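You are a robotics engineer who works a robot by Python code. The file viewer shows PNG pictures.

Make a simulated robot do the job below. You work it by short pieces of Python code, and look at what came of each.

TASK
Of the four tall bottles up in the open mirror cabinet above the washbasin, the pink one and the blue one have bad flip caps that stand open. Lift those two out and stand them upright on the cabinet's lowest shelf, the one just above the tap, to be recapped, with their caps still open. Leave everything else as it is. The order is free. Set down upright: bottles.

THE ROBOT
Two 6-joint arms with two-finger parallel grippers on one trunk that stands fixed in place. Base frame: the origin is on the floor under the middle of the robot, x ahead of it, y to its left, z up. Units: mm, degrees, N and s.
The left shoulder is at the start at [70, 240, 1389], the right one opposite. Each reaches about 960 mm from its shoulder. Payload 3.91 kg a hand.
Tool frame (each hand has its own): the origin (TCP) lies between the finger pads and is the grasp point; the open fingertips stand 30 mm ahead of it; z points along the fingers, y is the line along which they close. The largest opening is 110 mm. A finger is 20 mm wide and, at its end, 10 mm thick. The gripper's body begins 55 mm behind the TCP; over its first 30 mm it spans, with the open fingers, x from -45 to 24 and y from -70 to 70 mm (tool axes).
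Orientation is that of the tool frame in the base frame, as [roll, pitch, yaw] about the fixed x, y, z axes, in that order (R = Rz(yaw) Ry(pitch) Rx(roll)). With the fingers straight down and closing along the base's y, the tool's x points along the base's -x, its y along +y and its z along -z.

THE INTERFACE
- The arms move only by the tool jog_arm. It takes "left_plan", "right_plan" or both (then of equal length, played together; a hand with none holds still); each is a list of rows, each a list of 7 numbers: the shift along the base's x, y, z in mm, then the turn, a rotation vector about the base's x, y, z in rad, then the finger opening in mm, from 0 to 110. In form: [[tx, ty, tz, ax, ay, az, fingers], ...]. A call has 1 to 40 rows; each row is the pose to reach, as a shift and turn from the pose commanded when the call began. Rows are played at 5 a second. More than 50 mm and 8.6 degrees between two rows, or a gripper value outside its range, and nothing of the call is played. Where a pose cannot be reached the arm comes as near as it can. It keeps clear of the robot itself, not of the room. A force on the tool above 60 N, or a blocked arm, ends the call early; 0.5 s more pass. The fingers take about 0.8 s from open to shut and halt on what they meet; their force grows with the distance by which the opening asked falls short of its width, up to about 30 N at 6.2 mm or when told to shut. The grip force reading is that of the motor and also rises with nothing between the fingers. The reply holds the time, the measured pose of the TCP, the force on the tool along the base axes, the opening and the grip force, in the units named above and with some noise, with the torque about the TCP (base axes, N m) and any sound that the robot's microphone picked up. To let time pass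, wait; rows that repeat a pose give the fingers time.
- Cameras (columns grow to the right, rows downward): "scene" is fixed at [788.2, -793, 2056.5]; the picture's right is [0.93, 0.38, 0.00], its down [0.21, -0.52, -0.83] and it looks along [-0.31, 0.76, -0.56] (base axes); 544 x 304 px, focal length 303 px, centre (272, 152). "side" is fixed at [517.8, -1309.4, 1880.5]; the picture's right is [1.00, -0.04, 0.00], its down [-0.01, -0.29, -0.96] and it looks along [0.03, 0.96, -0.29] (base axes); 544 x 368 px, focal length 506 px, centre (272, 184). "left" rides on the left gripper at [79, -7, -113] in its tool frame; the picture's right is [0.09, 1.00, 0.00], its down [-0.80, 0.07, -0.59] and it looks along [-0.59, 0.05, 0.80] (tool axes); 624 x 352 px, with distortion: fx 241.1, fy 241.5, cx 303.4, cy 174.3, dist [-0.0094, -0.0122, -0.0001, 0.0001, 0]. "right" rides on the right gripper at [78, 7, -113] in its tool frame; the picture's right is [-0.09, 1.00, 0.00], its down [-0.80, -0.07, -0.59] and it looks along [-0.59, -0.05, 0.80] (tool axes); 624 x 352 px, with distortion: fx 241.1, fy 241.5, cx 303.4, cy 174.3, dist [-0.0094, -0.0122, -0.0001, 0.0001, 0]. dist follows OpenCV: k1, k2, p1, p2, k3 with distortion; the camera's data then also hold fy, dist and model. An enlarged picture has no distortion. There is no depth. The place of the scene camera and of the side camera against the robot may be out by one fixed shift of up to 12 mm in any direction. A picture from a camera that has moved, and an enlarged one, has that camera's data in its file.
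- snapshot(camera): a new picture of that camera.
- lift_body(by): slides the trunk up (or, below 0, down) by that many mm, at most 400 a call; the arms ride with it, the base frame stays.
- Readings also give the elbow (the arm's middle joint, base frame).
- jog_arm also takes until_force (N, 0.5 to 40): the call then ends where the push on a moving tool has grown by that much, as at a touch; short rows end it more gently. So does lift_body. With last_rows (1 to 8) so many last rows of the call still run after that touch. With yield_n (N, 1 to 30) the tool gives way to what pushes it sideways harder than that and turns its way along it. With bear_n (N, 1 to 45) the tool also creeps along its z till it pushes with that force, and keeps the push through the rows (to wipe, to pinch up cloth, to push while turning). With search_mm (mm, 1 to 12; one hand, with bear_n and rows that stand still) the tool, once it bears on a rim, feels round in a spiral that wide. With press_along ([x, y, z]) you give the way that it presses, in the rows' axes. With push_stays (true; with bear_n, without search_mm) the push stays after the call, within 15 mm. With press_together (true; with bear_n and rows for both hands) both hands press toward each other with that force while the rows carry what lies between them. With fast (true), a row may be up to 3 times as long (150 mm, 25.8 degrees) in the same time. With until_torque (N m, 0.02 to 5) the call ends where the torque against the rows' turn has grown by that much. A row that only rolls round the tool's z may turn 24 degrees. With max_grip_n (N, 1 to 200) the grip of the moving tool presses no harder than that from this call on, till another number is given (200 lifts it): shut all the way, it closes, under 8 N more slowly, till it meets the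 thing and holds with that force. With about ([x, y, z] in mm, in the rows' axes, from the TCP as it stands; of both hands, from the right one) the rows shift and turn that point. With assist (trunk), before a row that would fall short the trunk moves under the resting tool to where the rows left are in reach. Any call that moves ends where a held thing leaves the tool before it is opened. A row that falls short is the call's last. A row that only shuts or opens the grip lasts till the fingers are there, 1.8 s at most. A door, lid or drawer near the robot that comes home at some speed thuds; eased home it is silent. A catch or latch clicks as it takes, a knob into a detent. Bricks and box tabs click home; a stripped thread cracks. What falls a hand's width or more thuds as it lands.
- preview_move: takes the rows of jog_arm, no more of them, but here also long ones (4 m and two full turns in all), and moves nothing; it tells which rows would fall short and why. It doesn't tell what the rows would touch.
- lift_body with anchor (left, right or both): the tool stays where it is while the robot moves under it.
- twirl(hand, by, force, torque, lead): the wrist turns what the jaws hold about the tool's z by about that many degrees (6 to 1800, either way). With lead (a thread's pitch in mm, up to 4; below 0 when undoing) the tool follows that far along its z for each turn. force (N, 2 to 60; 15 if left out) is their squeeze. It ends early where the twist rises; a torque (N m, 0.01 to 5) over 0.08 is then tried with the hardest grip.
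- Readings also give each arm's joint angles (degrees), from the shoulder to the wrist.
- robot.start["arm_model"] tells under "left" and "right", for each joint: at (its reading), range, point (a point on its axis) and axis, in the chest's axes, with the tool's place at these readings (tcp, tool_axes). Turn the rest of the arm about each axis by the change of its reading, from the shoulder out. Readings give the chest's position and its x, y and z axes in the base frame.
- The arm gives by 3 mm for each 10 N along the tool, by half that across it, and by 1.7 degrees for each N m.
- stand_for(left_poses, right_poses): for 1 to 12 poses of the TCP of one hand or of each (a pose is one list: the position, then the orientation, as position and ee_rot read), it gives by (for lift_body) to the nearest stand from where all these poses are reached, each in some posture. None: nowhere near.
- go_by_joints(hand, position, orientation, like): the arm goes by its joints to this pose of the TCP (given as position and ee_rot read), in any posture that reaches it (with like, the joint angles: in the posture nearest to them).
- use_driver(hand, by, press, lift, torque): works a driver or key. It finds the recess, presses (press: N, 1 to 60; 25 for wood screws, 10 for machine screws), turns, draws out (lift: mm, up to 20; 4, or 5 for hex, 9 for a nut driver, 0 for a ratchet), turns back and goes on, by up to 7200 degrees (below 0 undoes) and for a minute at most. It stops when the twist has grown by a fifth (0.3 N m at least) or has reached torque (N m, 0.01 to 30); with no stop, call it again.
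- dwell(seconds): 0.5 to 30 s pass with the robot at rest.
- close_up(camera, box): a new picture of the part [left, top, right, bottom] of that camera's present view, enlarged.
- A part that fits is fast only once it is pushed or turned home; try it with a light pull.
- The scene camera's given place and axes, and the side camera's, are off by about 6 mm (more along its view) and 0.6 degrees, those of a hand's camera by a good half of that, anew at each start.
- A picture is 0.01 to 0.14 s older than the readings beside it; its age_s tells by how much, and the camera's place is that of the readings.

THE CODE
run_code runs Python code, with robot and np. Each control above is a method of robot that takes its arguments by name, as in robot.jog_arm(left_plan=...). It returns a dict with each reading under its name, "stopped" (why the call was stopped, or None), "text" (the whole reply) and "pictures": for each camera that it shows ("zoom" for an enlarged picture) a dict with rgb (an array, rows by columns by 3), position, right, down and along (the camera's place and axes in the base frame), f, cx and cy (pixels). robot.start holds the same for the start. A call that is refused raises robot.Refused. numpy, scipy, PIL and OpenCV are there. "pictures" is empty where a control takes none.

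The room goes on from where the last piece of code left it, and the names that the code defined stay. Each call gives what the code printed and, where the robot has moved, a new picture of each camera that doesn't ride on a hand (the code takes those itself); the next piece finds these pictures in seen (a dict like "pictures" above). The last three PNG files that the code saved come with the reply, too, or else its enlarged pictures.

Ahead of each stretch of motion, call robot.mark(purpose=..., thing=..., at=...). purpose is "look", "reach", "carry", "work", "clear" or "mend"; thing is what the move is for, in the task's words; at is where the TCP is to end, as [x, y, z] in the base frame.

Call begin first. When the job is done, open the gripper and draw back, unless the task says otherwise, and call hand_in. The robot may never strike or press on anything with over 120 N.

Request:
begin()

```text
The code runs in /workdir/runs/start0.
clock: 0.0
left_position: [352.1, 529.5, 1547.6]
left_ee_rot: [-179.9, -0.1, 179.9]
left_ft_force: [0.5, 0.5, 0.2]
left_torque: [0.01, -0.01, 0.0]
left_grip_width: 110.1
left_finger_force: 0.0
left_joint angles: [19.1, 129.4, 0.0, 98.9, 131.3, -103.3, 7.0]
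left_elbow: [4.5, 554.2, 1640.9]
right_position: [352.0, -529.5, 1439.6]
right_ee_rot: [-180.0, 0.0, 180.0]
right_ft_force: [-0.6, 0.6, 0.2]
right_torque: [0.0, -0.02, -0.02]
right_grip_width: 110.1
right_finger_force: 0.0
right_joint angles: [29.2, 104.3, 0.0, 111.2, 114.0, -112.1, 22.2]
right_elbow: [40.8, -636.3, 1487.5]
trunk travel left (down, up): [-884.0, 56.0]
chest position: [1.3, -0.9, 1389.5]
chest axes: [[1.0, 0.0, -0.0013], [0.0, 1.0, 0.0002], [0.0013, -0.0002, 1.0]]
at 0 s; pictures: scene, side
```

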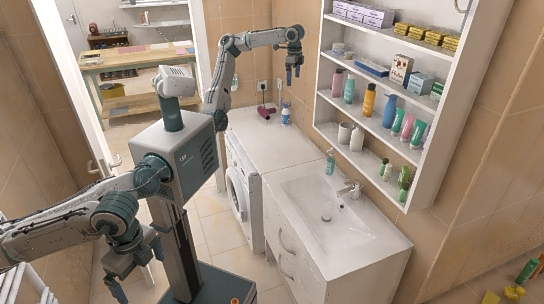

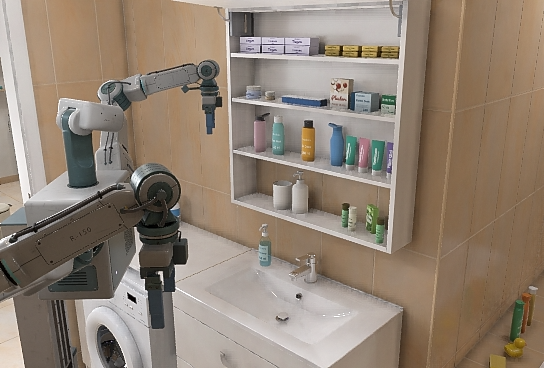

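```python
print(robot.start.keys())
for k,v in robot.start['pictures'].items():
    print(k,{a:b for a,b in v.items() if a!='rgb'})
print(robot.start['arm_model'])
from PIL import Image
z1=robot.close_up(camera='side',box=[220,95,410,255])
z2=robot.close_up(camera='scene',box=[300,50,450,215])
for i,z in enumerate([z1,z2]):
    p=z['pictures']['zoom']; print(z['text'],p['rgb'].shape,{a:b for a,b in p.items() if a!='rgb'})
    Image.fromarray(p['rgb']).save(f'z{i}.png')
```

```text
dict_keys(['stopped', 'text', 'clock', 'left_position', 'left_ee_rot', 'left_ft_force', 'left_torque', 'left_grip_width', 'left_finger_force', 'left_joint angles', 'left_elbow', 'right_position', 'right_ee_rot', 'right_ft_force', 'right_torque', 'right_grip_width', 'right_finger_force', 'right_joint angles', 'right_elbow', 'trunk travel left (down, up)', 'chest position', 'chest axes', 'pictures', 'arm_model'])
scene {'position': array([ 788.2, -793. , 2056.5]), 'right': array([0.9251, 0.3798, 0.    ]), 'down': array([ 0.2138, -0.5208, -0.8265]), 'along': array([-0.3139,  0.7645, -0.563 ]), 'f': 303.3, 'cx': 272.0, 'cy': 152.0, 'age_s': 0.071}
right {'position': array([ 275. , -523.4, 1551.3]), 'right': array([ 8.720e-02,  9.962e-01, -1.000e-04]), 'down': array([ 0.8016, -0.0701,  0.5938]), 'along': array([ 0.5915, -0.0518, -0.8046]), 'f': 241.1, 'cx': 303.4, 'cy': 174.3, 'fy': 241.5, 'dist': array([-0.0094, -0.0122, -0.0001,  0.0001,  0.    ]), 'model': 'radial', 'age_s': 0.029}
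left {'position': array([ 274.6,  521.9, 1659.2]), 'right': array([-8.900e-02,  9.961e-01, -4.000e-04]), 'down': array([0.8024, 0.0719, 0.5925]), 'along': array([ 0.5901,  0.0523, -0.8056]), 'f': 241.1, 'cx': 303.4, 'cy': 174.3, 'fy': 241.5, 'dist': array([-0.0094, -0.0122, -0.0001,  0.0001,  0.    ]), 'model': 'radial', 'age_s': 0.018}
side {'position': array([  517.8, -1309.4,  1880.5]), 'right': array([ 0.9994, -0.0356,  0.    ]), 'down': array([-0.0103, -0.2891, -0.9572]), 'along': array([ 0.0341,  0.9566, -0.2893]), 'f': 505.5, 'cx': 272.0, 'cy': 184.0, 'age_s': 0.113}
{'left': {'at': [19.05, 129.35, 0.0, 98.85, 131.31, -103.31, 7.0], 'range': [[-66.0, 170.0], [-23.0, 147.0], [0.0, 0.0], [2.0, 144.0], [-164.0, 164.0], [-115.0, 115.0], [-172.0, 172.0]], 'point': [[68.3, 166.0, 0.7], [68.3, 240.2, 0.7], [42.7, 335.4, 74.4], [2.0, 557.3, 252.9], [112.0, 558.9, 292.4], [348.4, 529.8, 349.1], [348.4, 529.8, 294.1]], 'axis': [[0.0, -1.0, 0.0002], [0.9448, 0.0001, 0.3276], [0.0, 0.0, 0.0], [0.2533, 0.634, -0.7307], [-0.9655, 0.119, -0.2315], [-0.1223, -0.9925, 0.0], [-0.0014, 0.0002, 1.0]], 'slides': [False, False, False, False, False, False, False], 'tcp': [348.6, 529.7, 159.1], 'tool_axes': [[-1.0, 0.0004, -0.0014], [0.0004, 1.0, -0.0002], [0.0014, -0.0002, -1.0]]}, 'right': {'at': [29.18, 104.27, 0.0, 111.23, 113.98, -112.07, 22.22], 'range': [[-66.0, 170.0], [-23.0, 147.0], [0.0, 0.0], [2.0, 144.0], [-164.0, 164.0], [-115.0, 115.0], [-172.0, 172.0]], 'point': [[68.3, -165.6, 0.8], [68.3, -239.8, 0.8], [53.4, -359.0, 27.3], [36.3, -637.1, 98.8], [139.1, -614.7, 149.9], [348.9, -528.8, 242.3], [349.0, -528.8, 187.3]], 'axis': [[0.0, -1.0, 0.0002], [-0.8725, -0.0001, -0.4886], [0.0, 0.0, 0.0], [-0.4735, 0.2467, 0.8455], [0.8569, 0.3511, 0.3775], [0.3786, -0.9256, 0.0014],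 [0.0023, -0.0006, -1.0]], 'slides': [False, False, False, False, False, False, False], 'tcp': [349.3, -528.9, 52.3], 'tool_axes': [[-1.0, -0.0005, -0.0023], [-0.0005, 1.0, -0.0006], [0.0023, -0.0006, -1.0]]}}
2.30 times; it has an f, cx and cy of its own (368, 544, 3) {'position': array([  517.8, -1309.4,  1880.5]), 'right': array([ 0.9994, -0.0356,  0.    ]), 'down': array([-0.0103, -0.2891, -0.9572]), 'along': array([ 0.0341,  0.9566, -0.2893]), 'f': 1162.7, 'cx': 173.1, 'cy': 204.7, 'age_s': 0.113}
1.84 times; it has an f, cx and cy of its own (304, 544, 3) {'position': array([ 788.2, -793. , 2056.5]), 'right': array([0.9251, 0.3798, 0.    ]), 'down': array([ 0.2138, -0.5208, -0.8265]), 'along': array([-0.3139,  0.7645, -0.563 ]), 'f': 558.9, 'cx': 82.2, 'cy': 187.9, 'age_s': 0.071}
at 0 s; pictures: z0.png, z1.png
```

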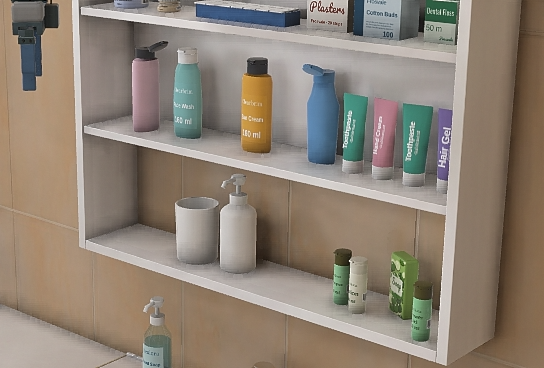

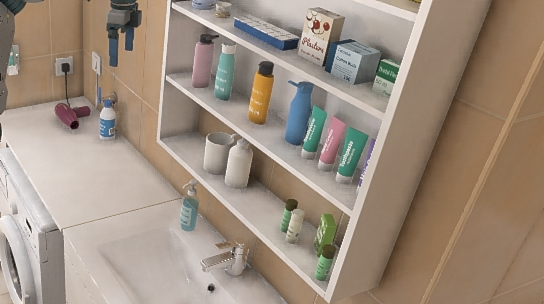

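```python
import cv2
def up(rgb,s): return cv2.resize(rgb,None,fx=s,fy=s,interpolation=cv2.INTER_CUBIC)
def zoom(cam,box):
    return robot.close_up(camera=cam,box=box)['pictures']['zoom']
P={}
P['sA']=zoom('side',[226,100,317,161])
P['cA']=zoom('scene',[305,58,396,109])
L=robot.start['pictures']['left']; R=robot.start['pictures']['right']
Image.fromarray(np.vstack([L['rgb'],R['rgb']])).save('hand.png')
Image.fromarray(up(P['sA']['rgb'],2)).save('a.png')
Image.fromarray(up(P['cA']['rgb'],2)).save('b.png')
```

```text
at 0 s; pictures: hand.png, a.png, b.png
```

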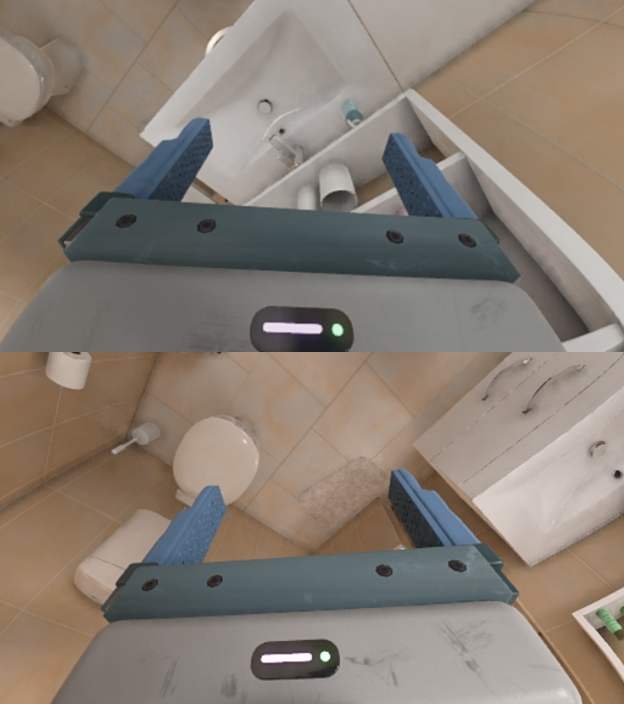

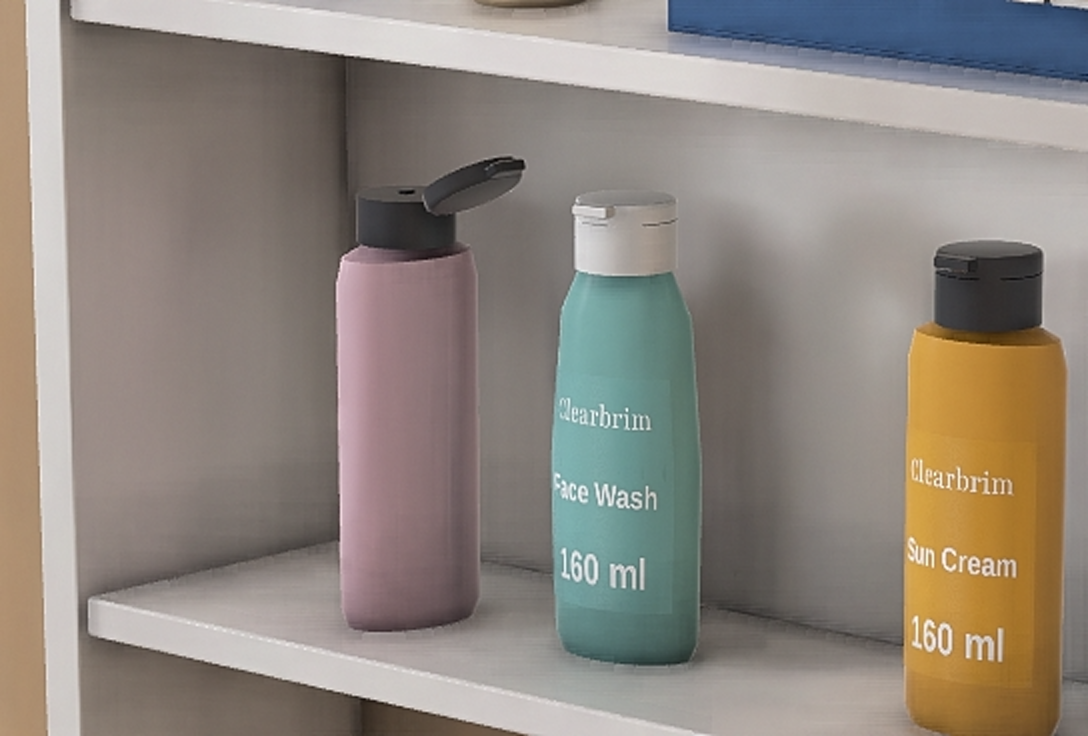

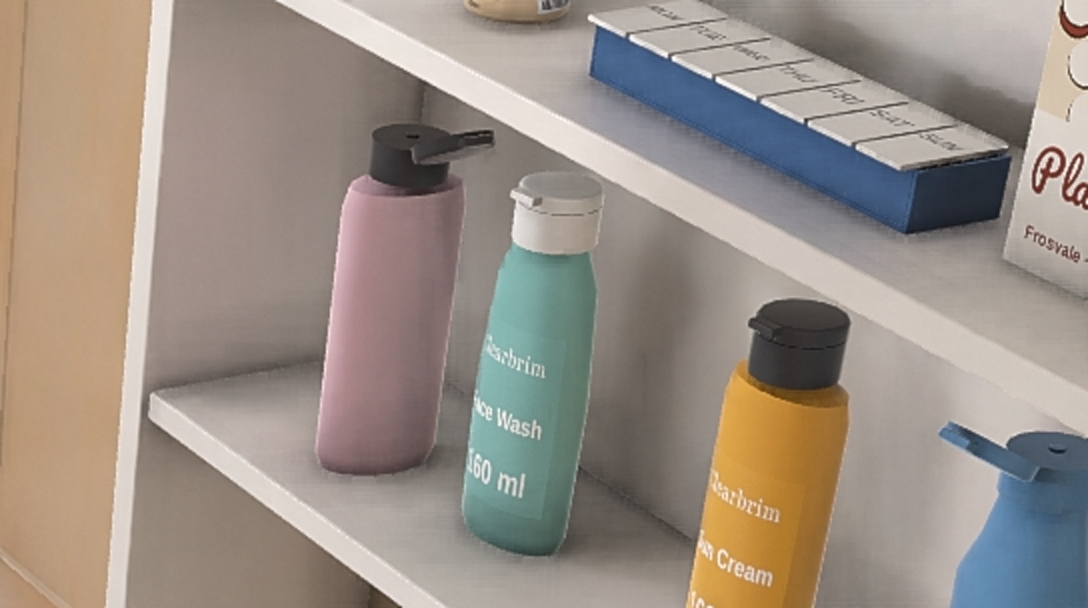

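```python
P['sB']=zoom('side',[310,116,401,190])
P['cB']=zoom('scene',[355,85,446,160])
Image.fromarray(up(P['sB']['rgb'],2)).save('a.png')
Image.fromarray(up(P['cB']['rgb'],2)).save('b.png')
```

```text
at 0 s; pictures: a.png, b.png
```

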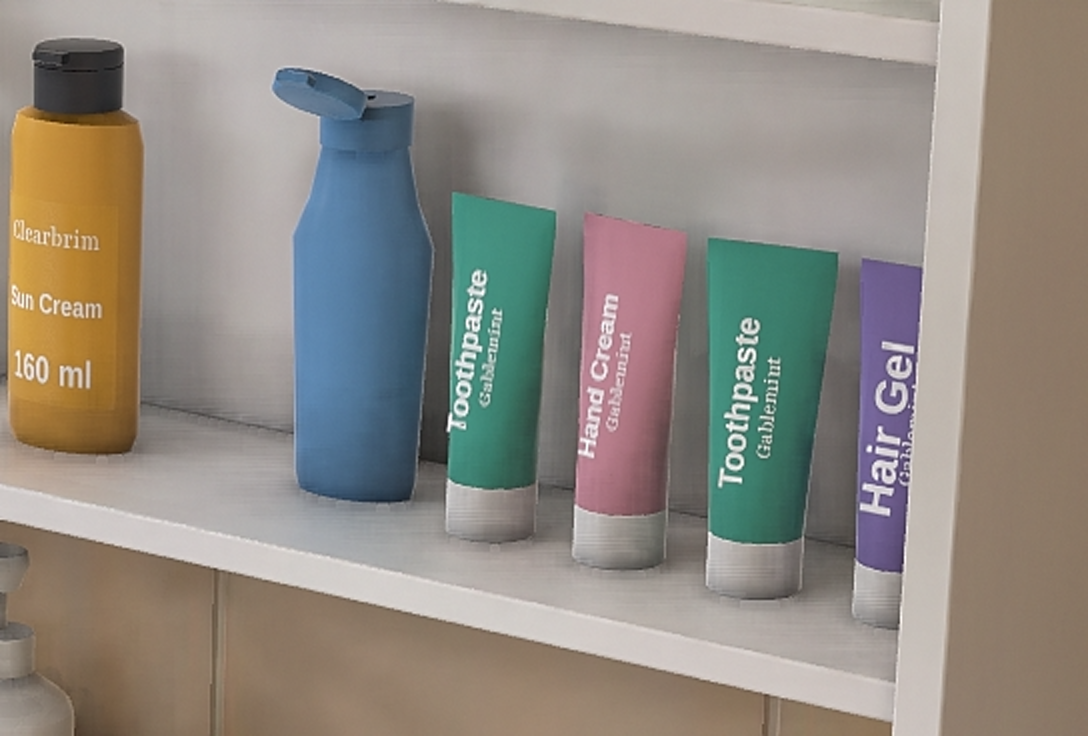

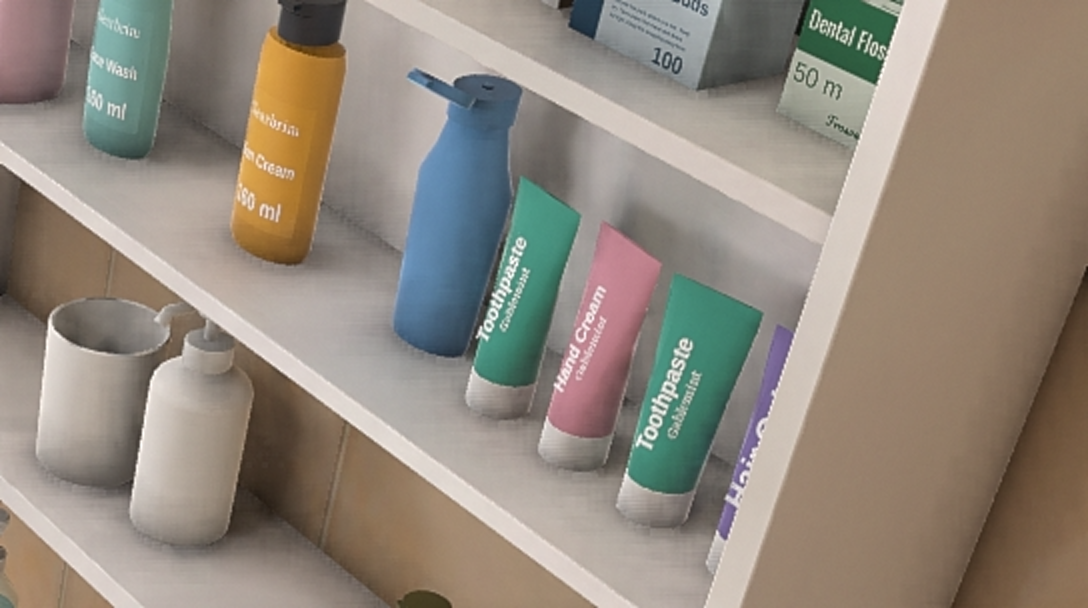

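```python
P['sC']=zoom('side',[226,160,326,228])
P['sD']=zoom('side',[312,190,412,258])
Image.fromarray(up(P['sC']['rgb'],2)).save('a.png')
Image.fromarray(up(P['sD']['rgb'],2)).save('b.png')
```

```text
at 0 s; pictures: a.png, b.png
```

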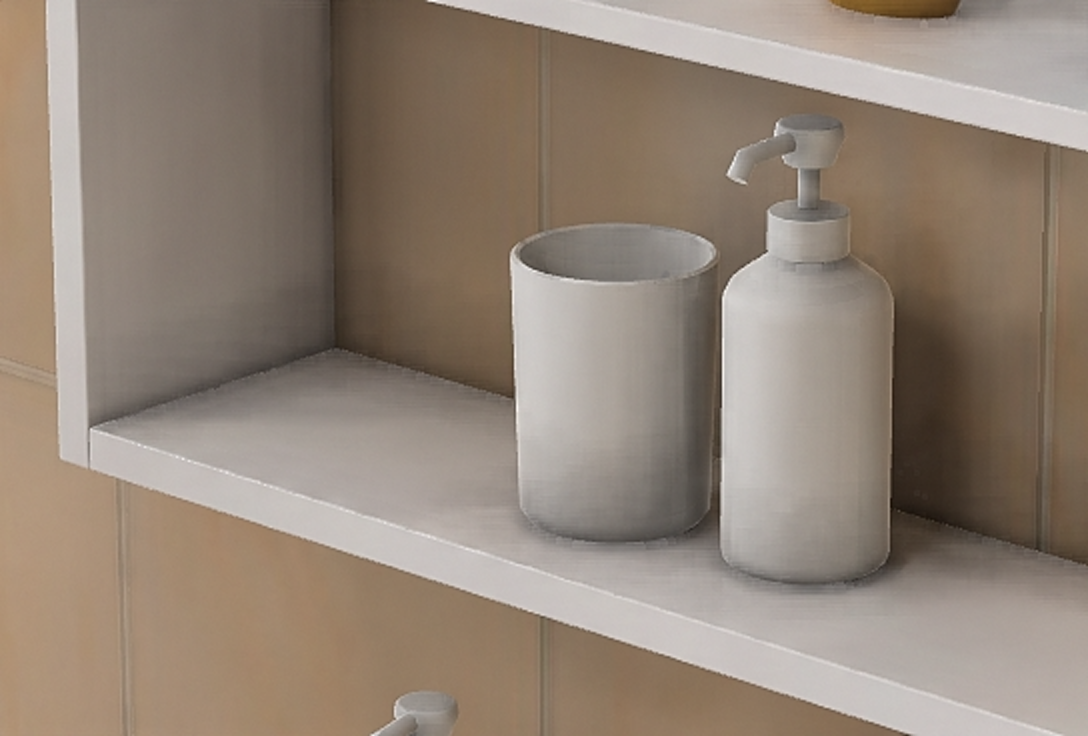

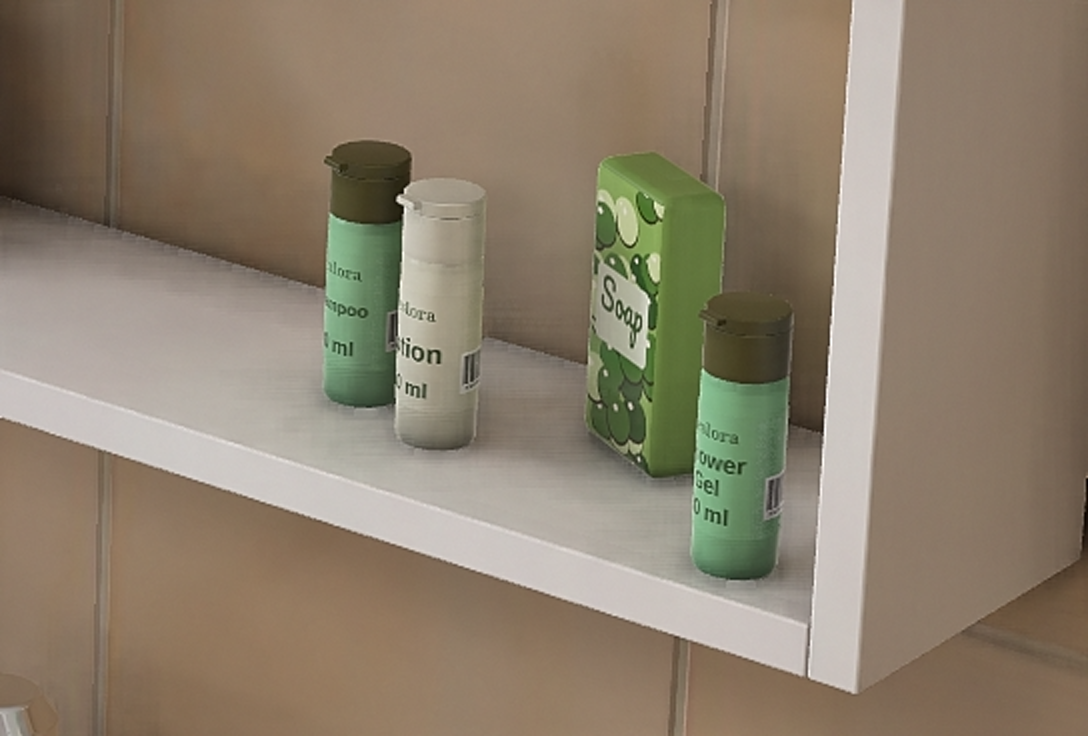

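```python
P['cC']=zoom('scene',[300,108,400,164])
P['cD']=zoom('scene',[345,152,445,218])
Image.fromarray(up(P['cC']['rgb'],2)).save('a.png')
Image.fromarray(up(P['cD']['rgb'],2)).save('b.png')
```

```text
at 0 s; pictures: a.png, b.png
```

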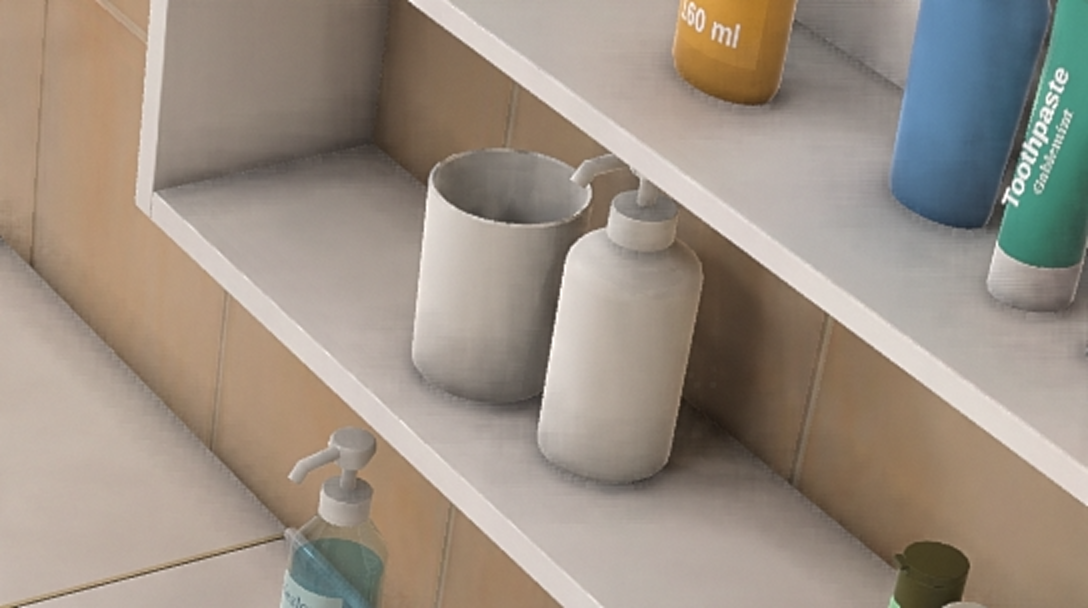

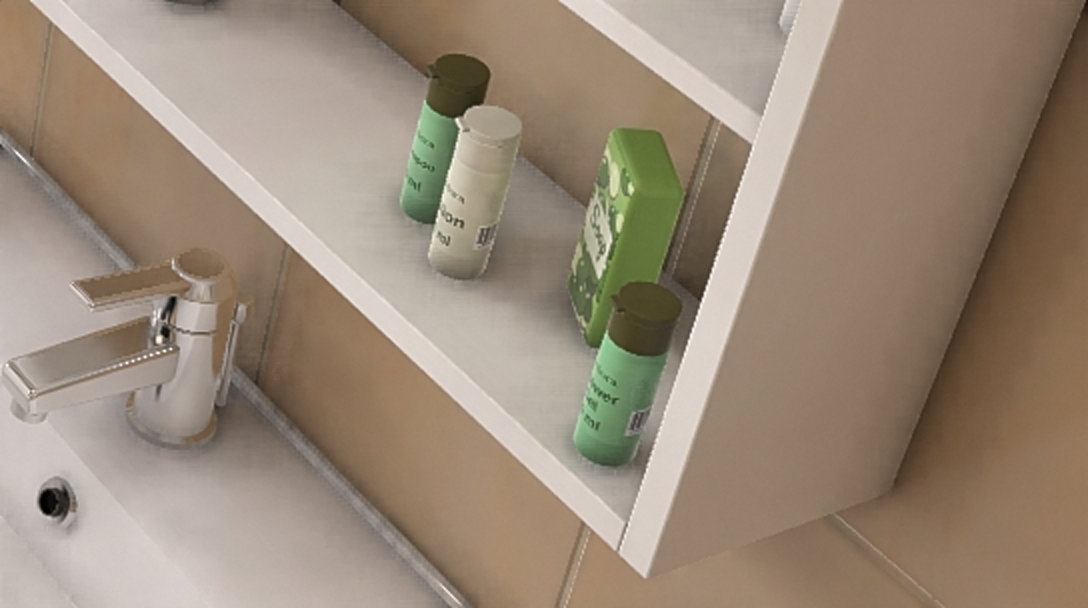

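```python
def ray(p,u,v):
    if 'dist' in p and p['dist'] is not None:
        K=np.array([[p['f'],0,p['cx']],[0,p.get('fy',p['f']),p['cy']],[0,0,1]])
        x,y=cv2.undistortPoints(np.array([[[u,v]]],float),K,np.array(p['dist']))[0,0]
    else:
        x=(u-p['cx'])/p['f']; y=(v-p['cy'])/p['f']
    d=p['right']*x+p['down']*y+p['along']
    return np.array(p['position'],float),d/np.linalg.norm(d)
def tri(rs):
    A=np.zeros((3,3));b=np.zeros(3)
    for o,d in rs:
        M=np.eye(3)-np.outer(d,d);A+=M;b+=M@o
    X=np.linalg.solve(A,b)
    return X,[round(float(np.linalg.norm(np.cross(X-o,d))),1) for o,d in rs]
def r2(k,u,v,s=2): return ray(P[k],u/s,v/s)
obs={
'L0_lf':[('sC',91,429),('cC',155,192)],
'L0_lb':[('sC',335,348),('cC',373,143)],
'L0_rf':[('sD',808,627),('cD',626,523)],
'R_bfo':[('sD',857,693),('cD',647,577)],
'R_bbo':[('sD',1081,560),('cD',893,490)],
'L_bfo':[('sC',60,459),('cC',136,205)],
'L1_lf':[('sA',89,599),('cA',150,394)],
'pink':[('sA',407,191),('cA',412,135)],
'pinktip':[('sA',521,163),('cA',492,137)],
'blue':[('sB',372,97),('cB',487,87)],
'teal':[('sA',626,198),('cA',561,184)],
'orange':[('sA',990,250),('cA',803,314)],
'tp_l':[('sB',453,192),('cB',521,177)],
'tp_r':[('sB',556,211),('cB',580,216)],
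'cup':[('sC',615,253),('cC',510,187)],
'disp':[('sC',808,209),('cC',645,204)],
'shampoo':[('sD',371,152),('cD',461,70)],
'lotion':[('sD',446,190),('cD',491,123)],
'soap_pump':[('sC',426,702),('cC',352,437)],
}
np.set_printoptions(precision=1,suppress=True,linewidth=150)
X={}
for n,o in obs.items():
    X[n],e=tri([r2(*a) for a in o]); print(n,X[n],e)
P['lA']=zoom('left',[300,70,500,220])
P['rA']=zoom('right',[500,200,624,352])
Image.fromarray(up(P['lA']['rgb'],2)).save('a.png')
Image.fromarray(up(P['rA']['rgb'],2)).save('b.png')
```

```text
L0_lf [ 431.8  709.7 1201.8] [1.7, 1.7]
L0_lb [ 527.2  802.6 1204.1] [1.6, 1.6]
L0_rf [ 942.   191.8 1205.9] [2.1, 2.1]
R_bfo [ 954.9  180.6 1189.3] [2.2, 2.2]
R_bbo [1052.3  277.4 1189. ] [2.0, 2.0]
L_bfo [ 419.2  721.  1185.5] [2.0, 2.0]
L1_lf [ 434.3  702.2 1417.3] [2.3, 2.3]
pink [ 542.7  659.6 1562.9] [2.1, 2.1]
pinktip [ 579.   628.7 1576.7] [2.1, 2.1]
blue [ 808.7  417.1 1567. ] [0.3, 0.3]
teal [ 611.4  605.6 1569.3] [1.6, 1.6]
orange [ 715.8  498.8 1570.8] [0.7, 0.7]
tp_l [ 832.1  379.8 1540.4] [0.2, 0.2]
tp_r [ 860.3  344.9 1541. ] [0.3, 0.3]
cup [ 627.7  590.  1307.6] [0.9, 0.9]
disp [ 692.7  539.8 1338.5] [0.5, 0.5]
shampoo [ 839.6  373.1 1295. ] [0.5, 0.5]
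lotion [ 856.3  333.7 1295.7] [1.0, 1.0]
soap_pump [ 559.6  664.1 1105.3] [0.4, 0.4]
at 0 s; pictures: a.png, b.png
```

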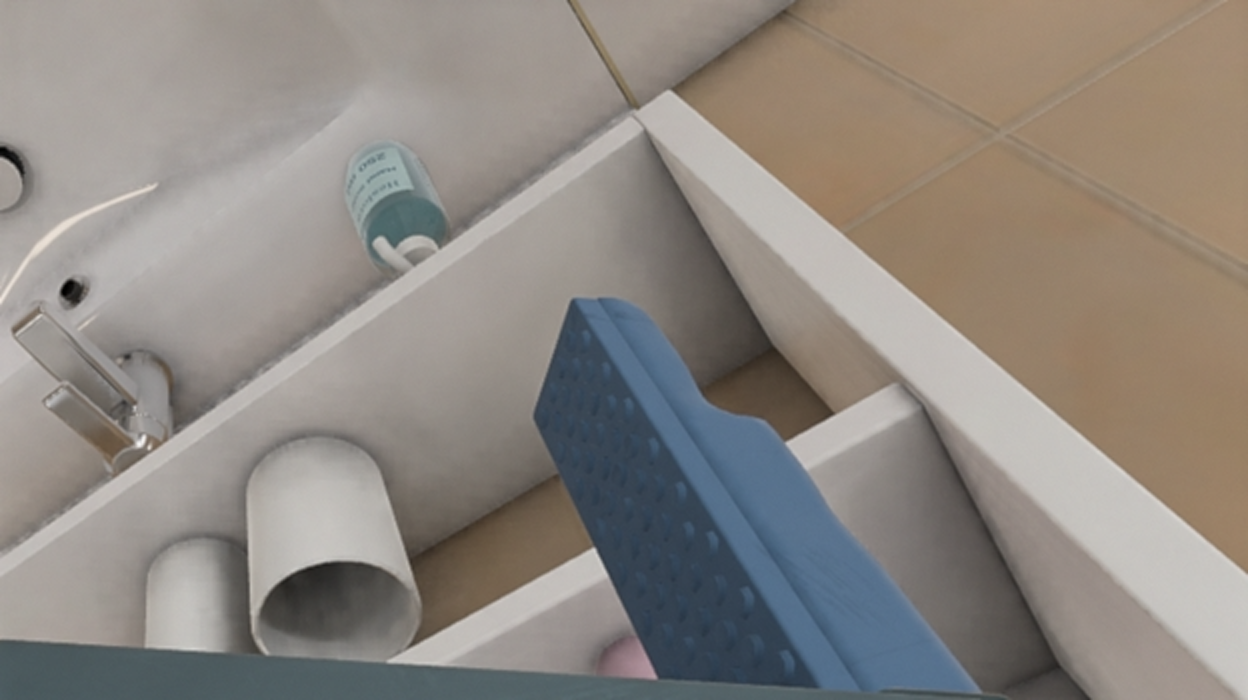

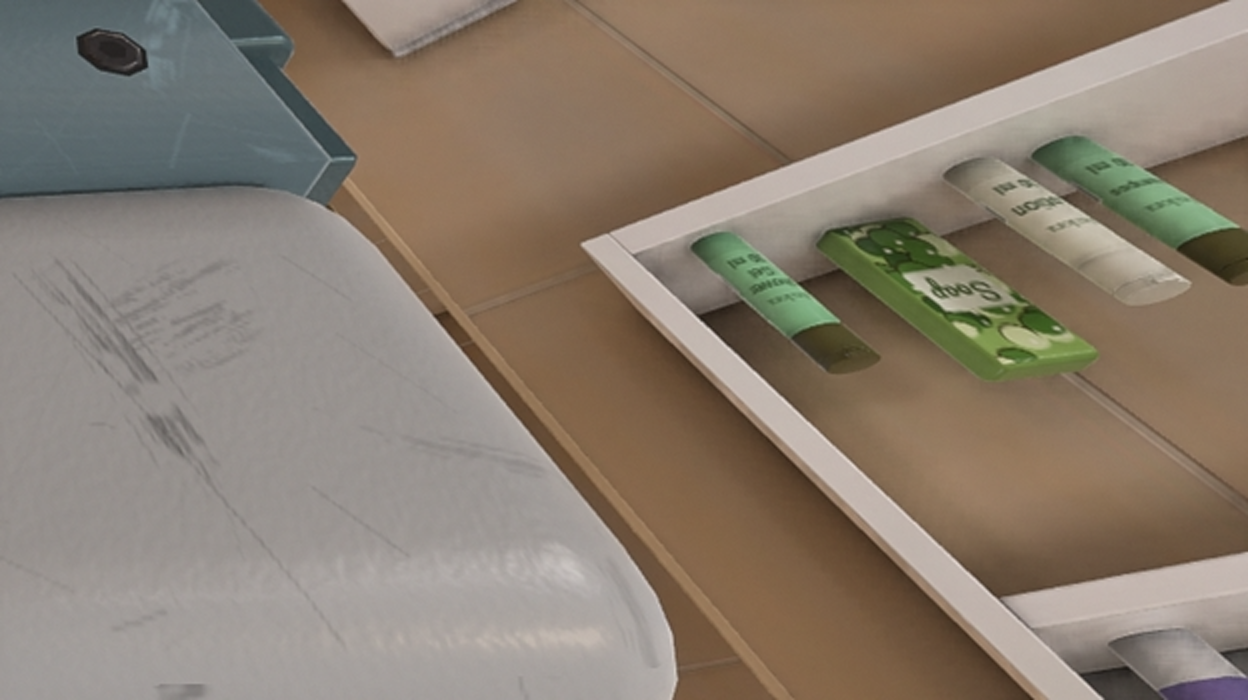

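```python
P['sT']=zoom('side',[170,0,440,150])
P['cT']=zoom('scene',[260,0,500,135])
Image.fromarray(np.vstack([up(P['sT']['rgb'],2),up(P['cT']['rgb'],2)])).save('a.png')
P['lF1']=zoom('left',[140,105,244,164])
P['lF2']=zoom('left',[350,118,454,177])
Image.fromarray(up(P['lF1']['rgb'],2)).save('b.png')
Image.fromarray(up(P['lF2']['rgb'],2)).save('c.png')
```

```text
at 0 s; pictures: a.png, b.png, c.png
```

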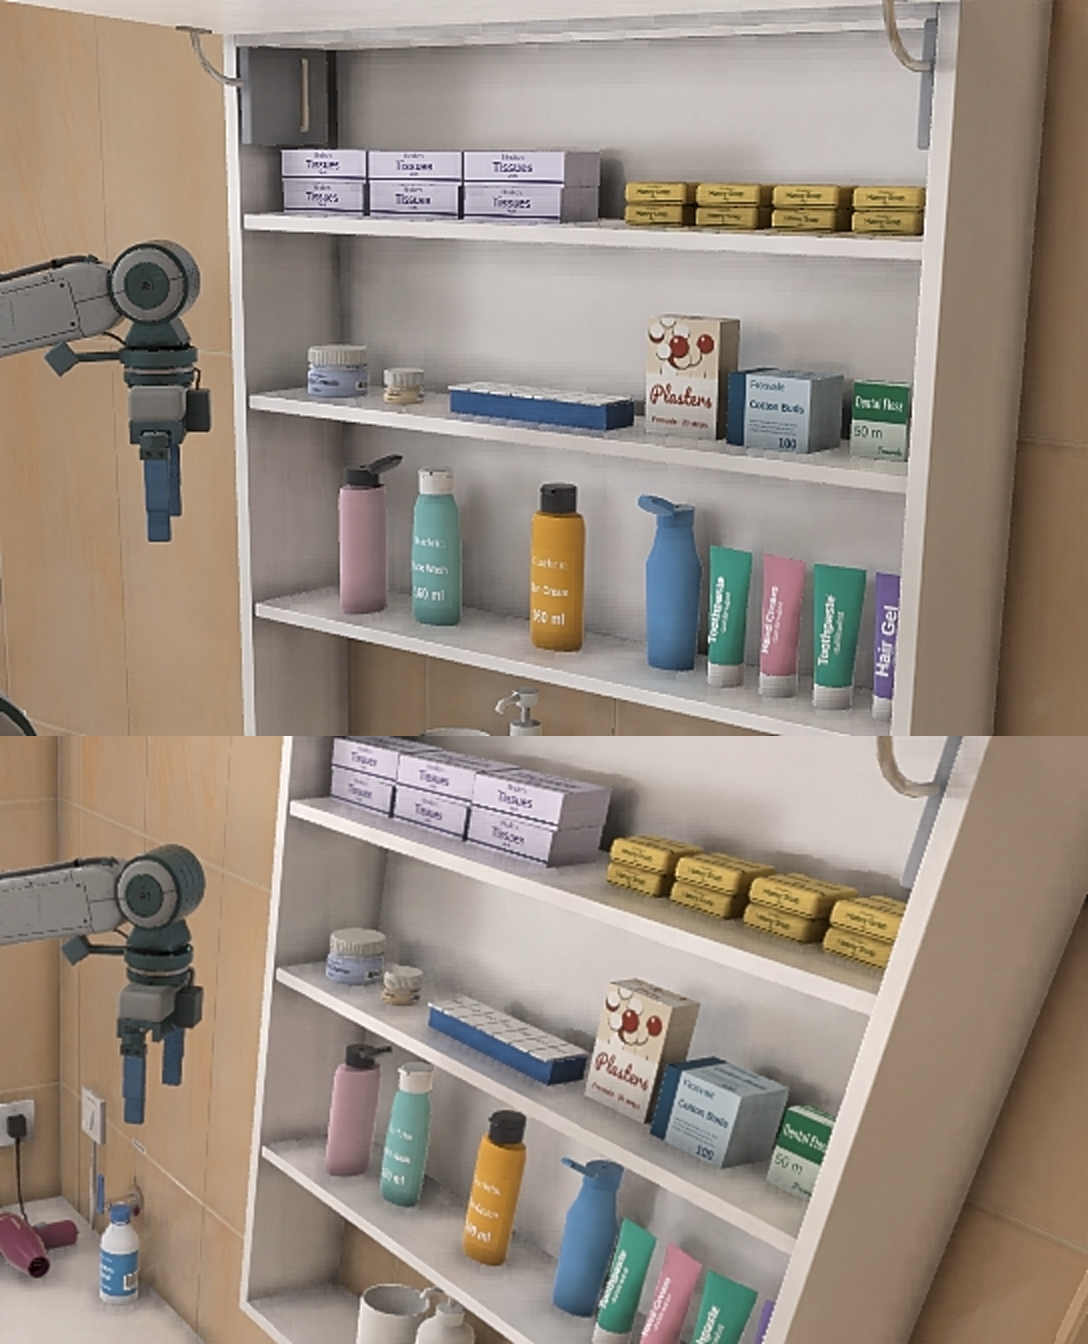

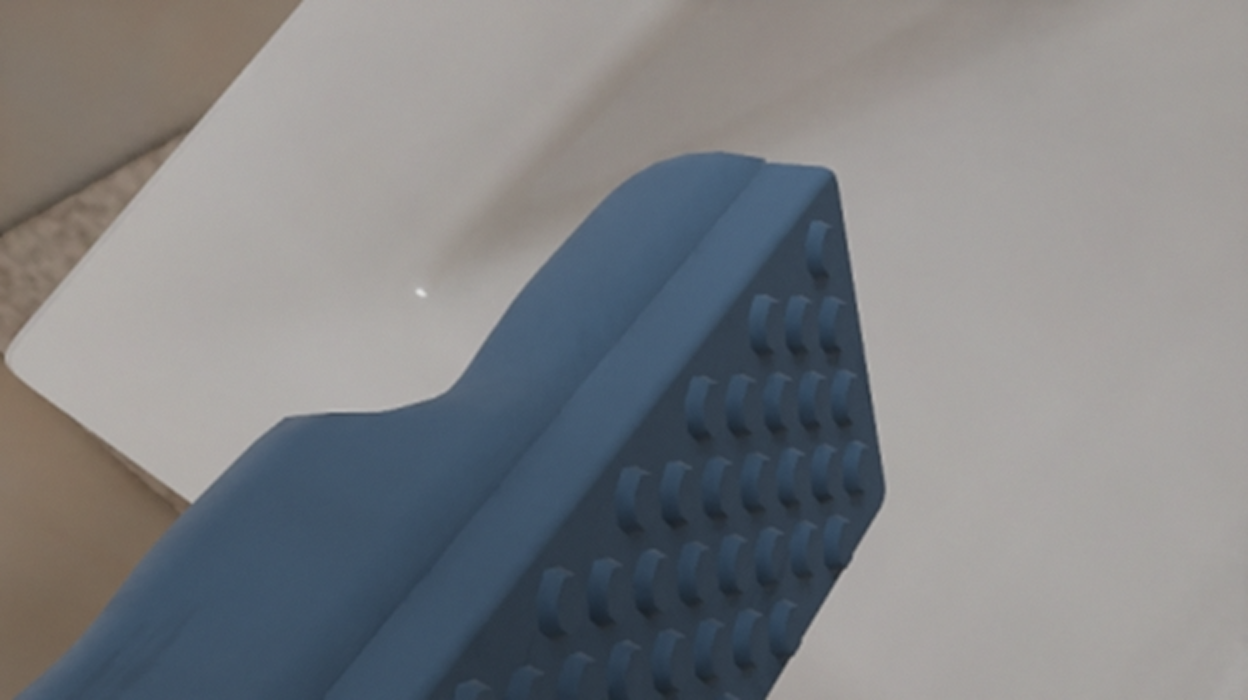

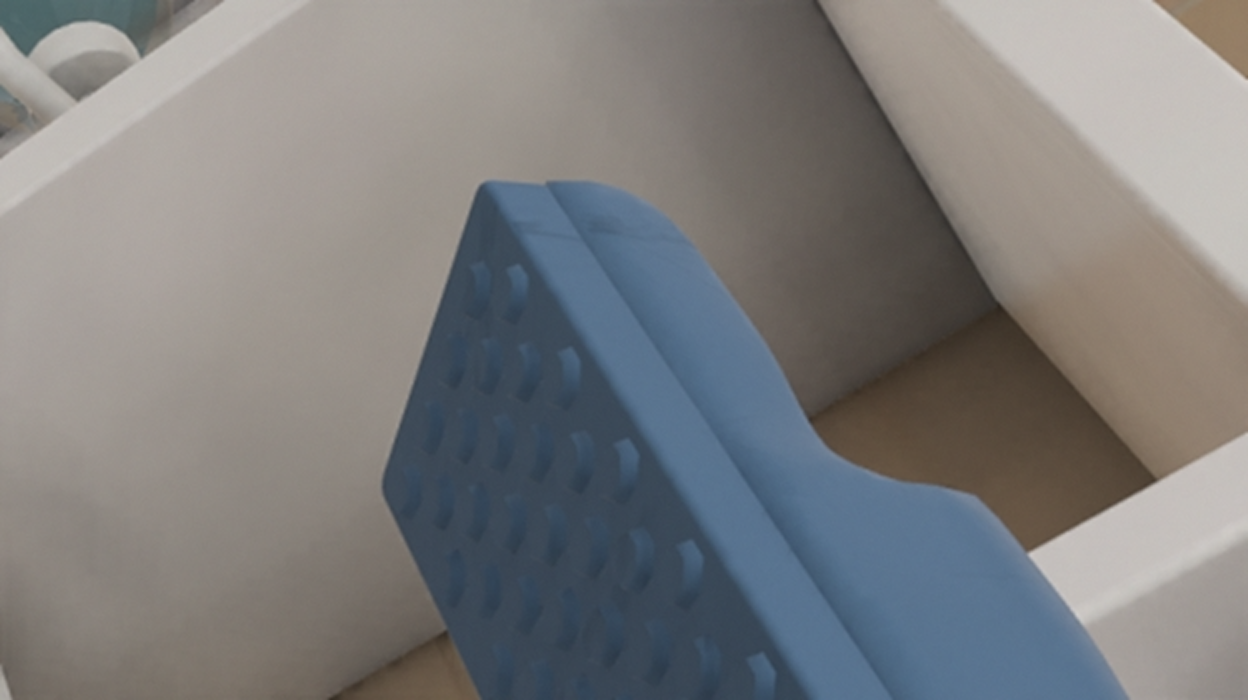

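```python
P['sG']=zoom('side',[165,78,256,139])
P['cG']=zoom('scene',[250,40,341,91])
P['sR']=zoom('side',[110,230,210,335])
Image.fromarray(up(P['sG']['rgb'],2)).save('a.png')
Image.fromarray(up(P['cG']['rgb'],2)).save('b.png')
Image.fromarray(up(P['sR']['rgb'],2)).save('c.png')
from scipy.spatial.transform import Rotation as Ro
def proj(p,Xw):
    d=np.array(Xw,float)-p['position']
    x=d@p['right']/(d@p['along']); y=d@p['down']/(d@p['along'])
    if p.get('dist') is not None:
        k1,k2,p1,p2,k3=p['dist']; r=x*x+y*y; s=1+k1*r+k2*r*r+k3*r**3
        x,y=x*s+2*p1*x*y+p2*(r+2*x*x), y*s+p1*(r+2*y*y)+2*p2*x*y
    return np.array([p['f']*x+p['cx'],p.get('fy',p['f'])*y+p['cy']]).T
def Rm(e): return Ro.from_euler('xyz',e,degrees=True).as_matrix()
S=robot.start
p0=np.array(S['left_position']);R0=Rm(S['left_ee_rot'])
for y,k in((-55,'lF1'),(55,'lF2')):
    for x in (10,-10):
        W=p0+R0@[x,y,30]
        print(x,y,2*proj(P[k],W),2*proj(P['sG'],W),2*proj(P['cG'],W),2*proj(P['sR'],np.array(S['right_position'])+Rm(S['right_ee_rot'])@[x,y,30]))
for k in ['lA','lF1','lF2']: print(P[k]['position'],P[k]['along']*1000,P[k]['right']*1000,P[k].keys())
```

```text
10 -55 [946.2 198.5] [478.2 712.7] [439.3 541. ] [462.1 723. ]
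-10 -55 [986.9 522.4] [545.4 712.4] [487.7 548.6] [548.7 721.2]
10 55 [473.9 211.2] [510.6 643.4] [530.8 447.7] [545.4 483.2]
-10 55 [372.  513.1] [574.1 643.1] [576.8 454.4] [622.1 481.9]
[ 274.6  521.9 1659.2] [ 590.1   52.3 -805.6] [-89.  996.1  -0.4] dict_keys(['position', 'right', 'down', 'along', 'f', 'cx', 'cy', 'age_s', 'rgb'])
[ 274.6  521.9 1659.2] [ 590.1   52.3 -805.6] [-89.  996.1  -0.4] dict_keys(['position', 'right', 'down', 'along', 'f', 'cx', 'cy', 'age_s', 'rgb'])
[ 274.6  521.9 1659.2] [ 590.1   52.3 -805.6] [-89.  996.1  -0.4] dict_keys(['position', 'right', 'down', 'along', 'f', 'cx', 'cy', 'age_s', 'rgb'])
at 0 s; pictures: a.png, b.png, c.png
```

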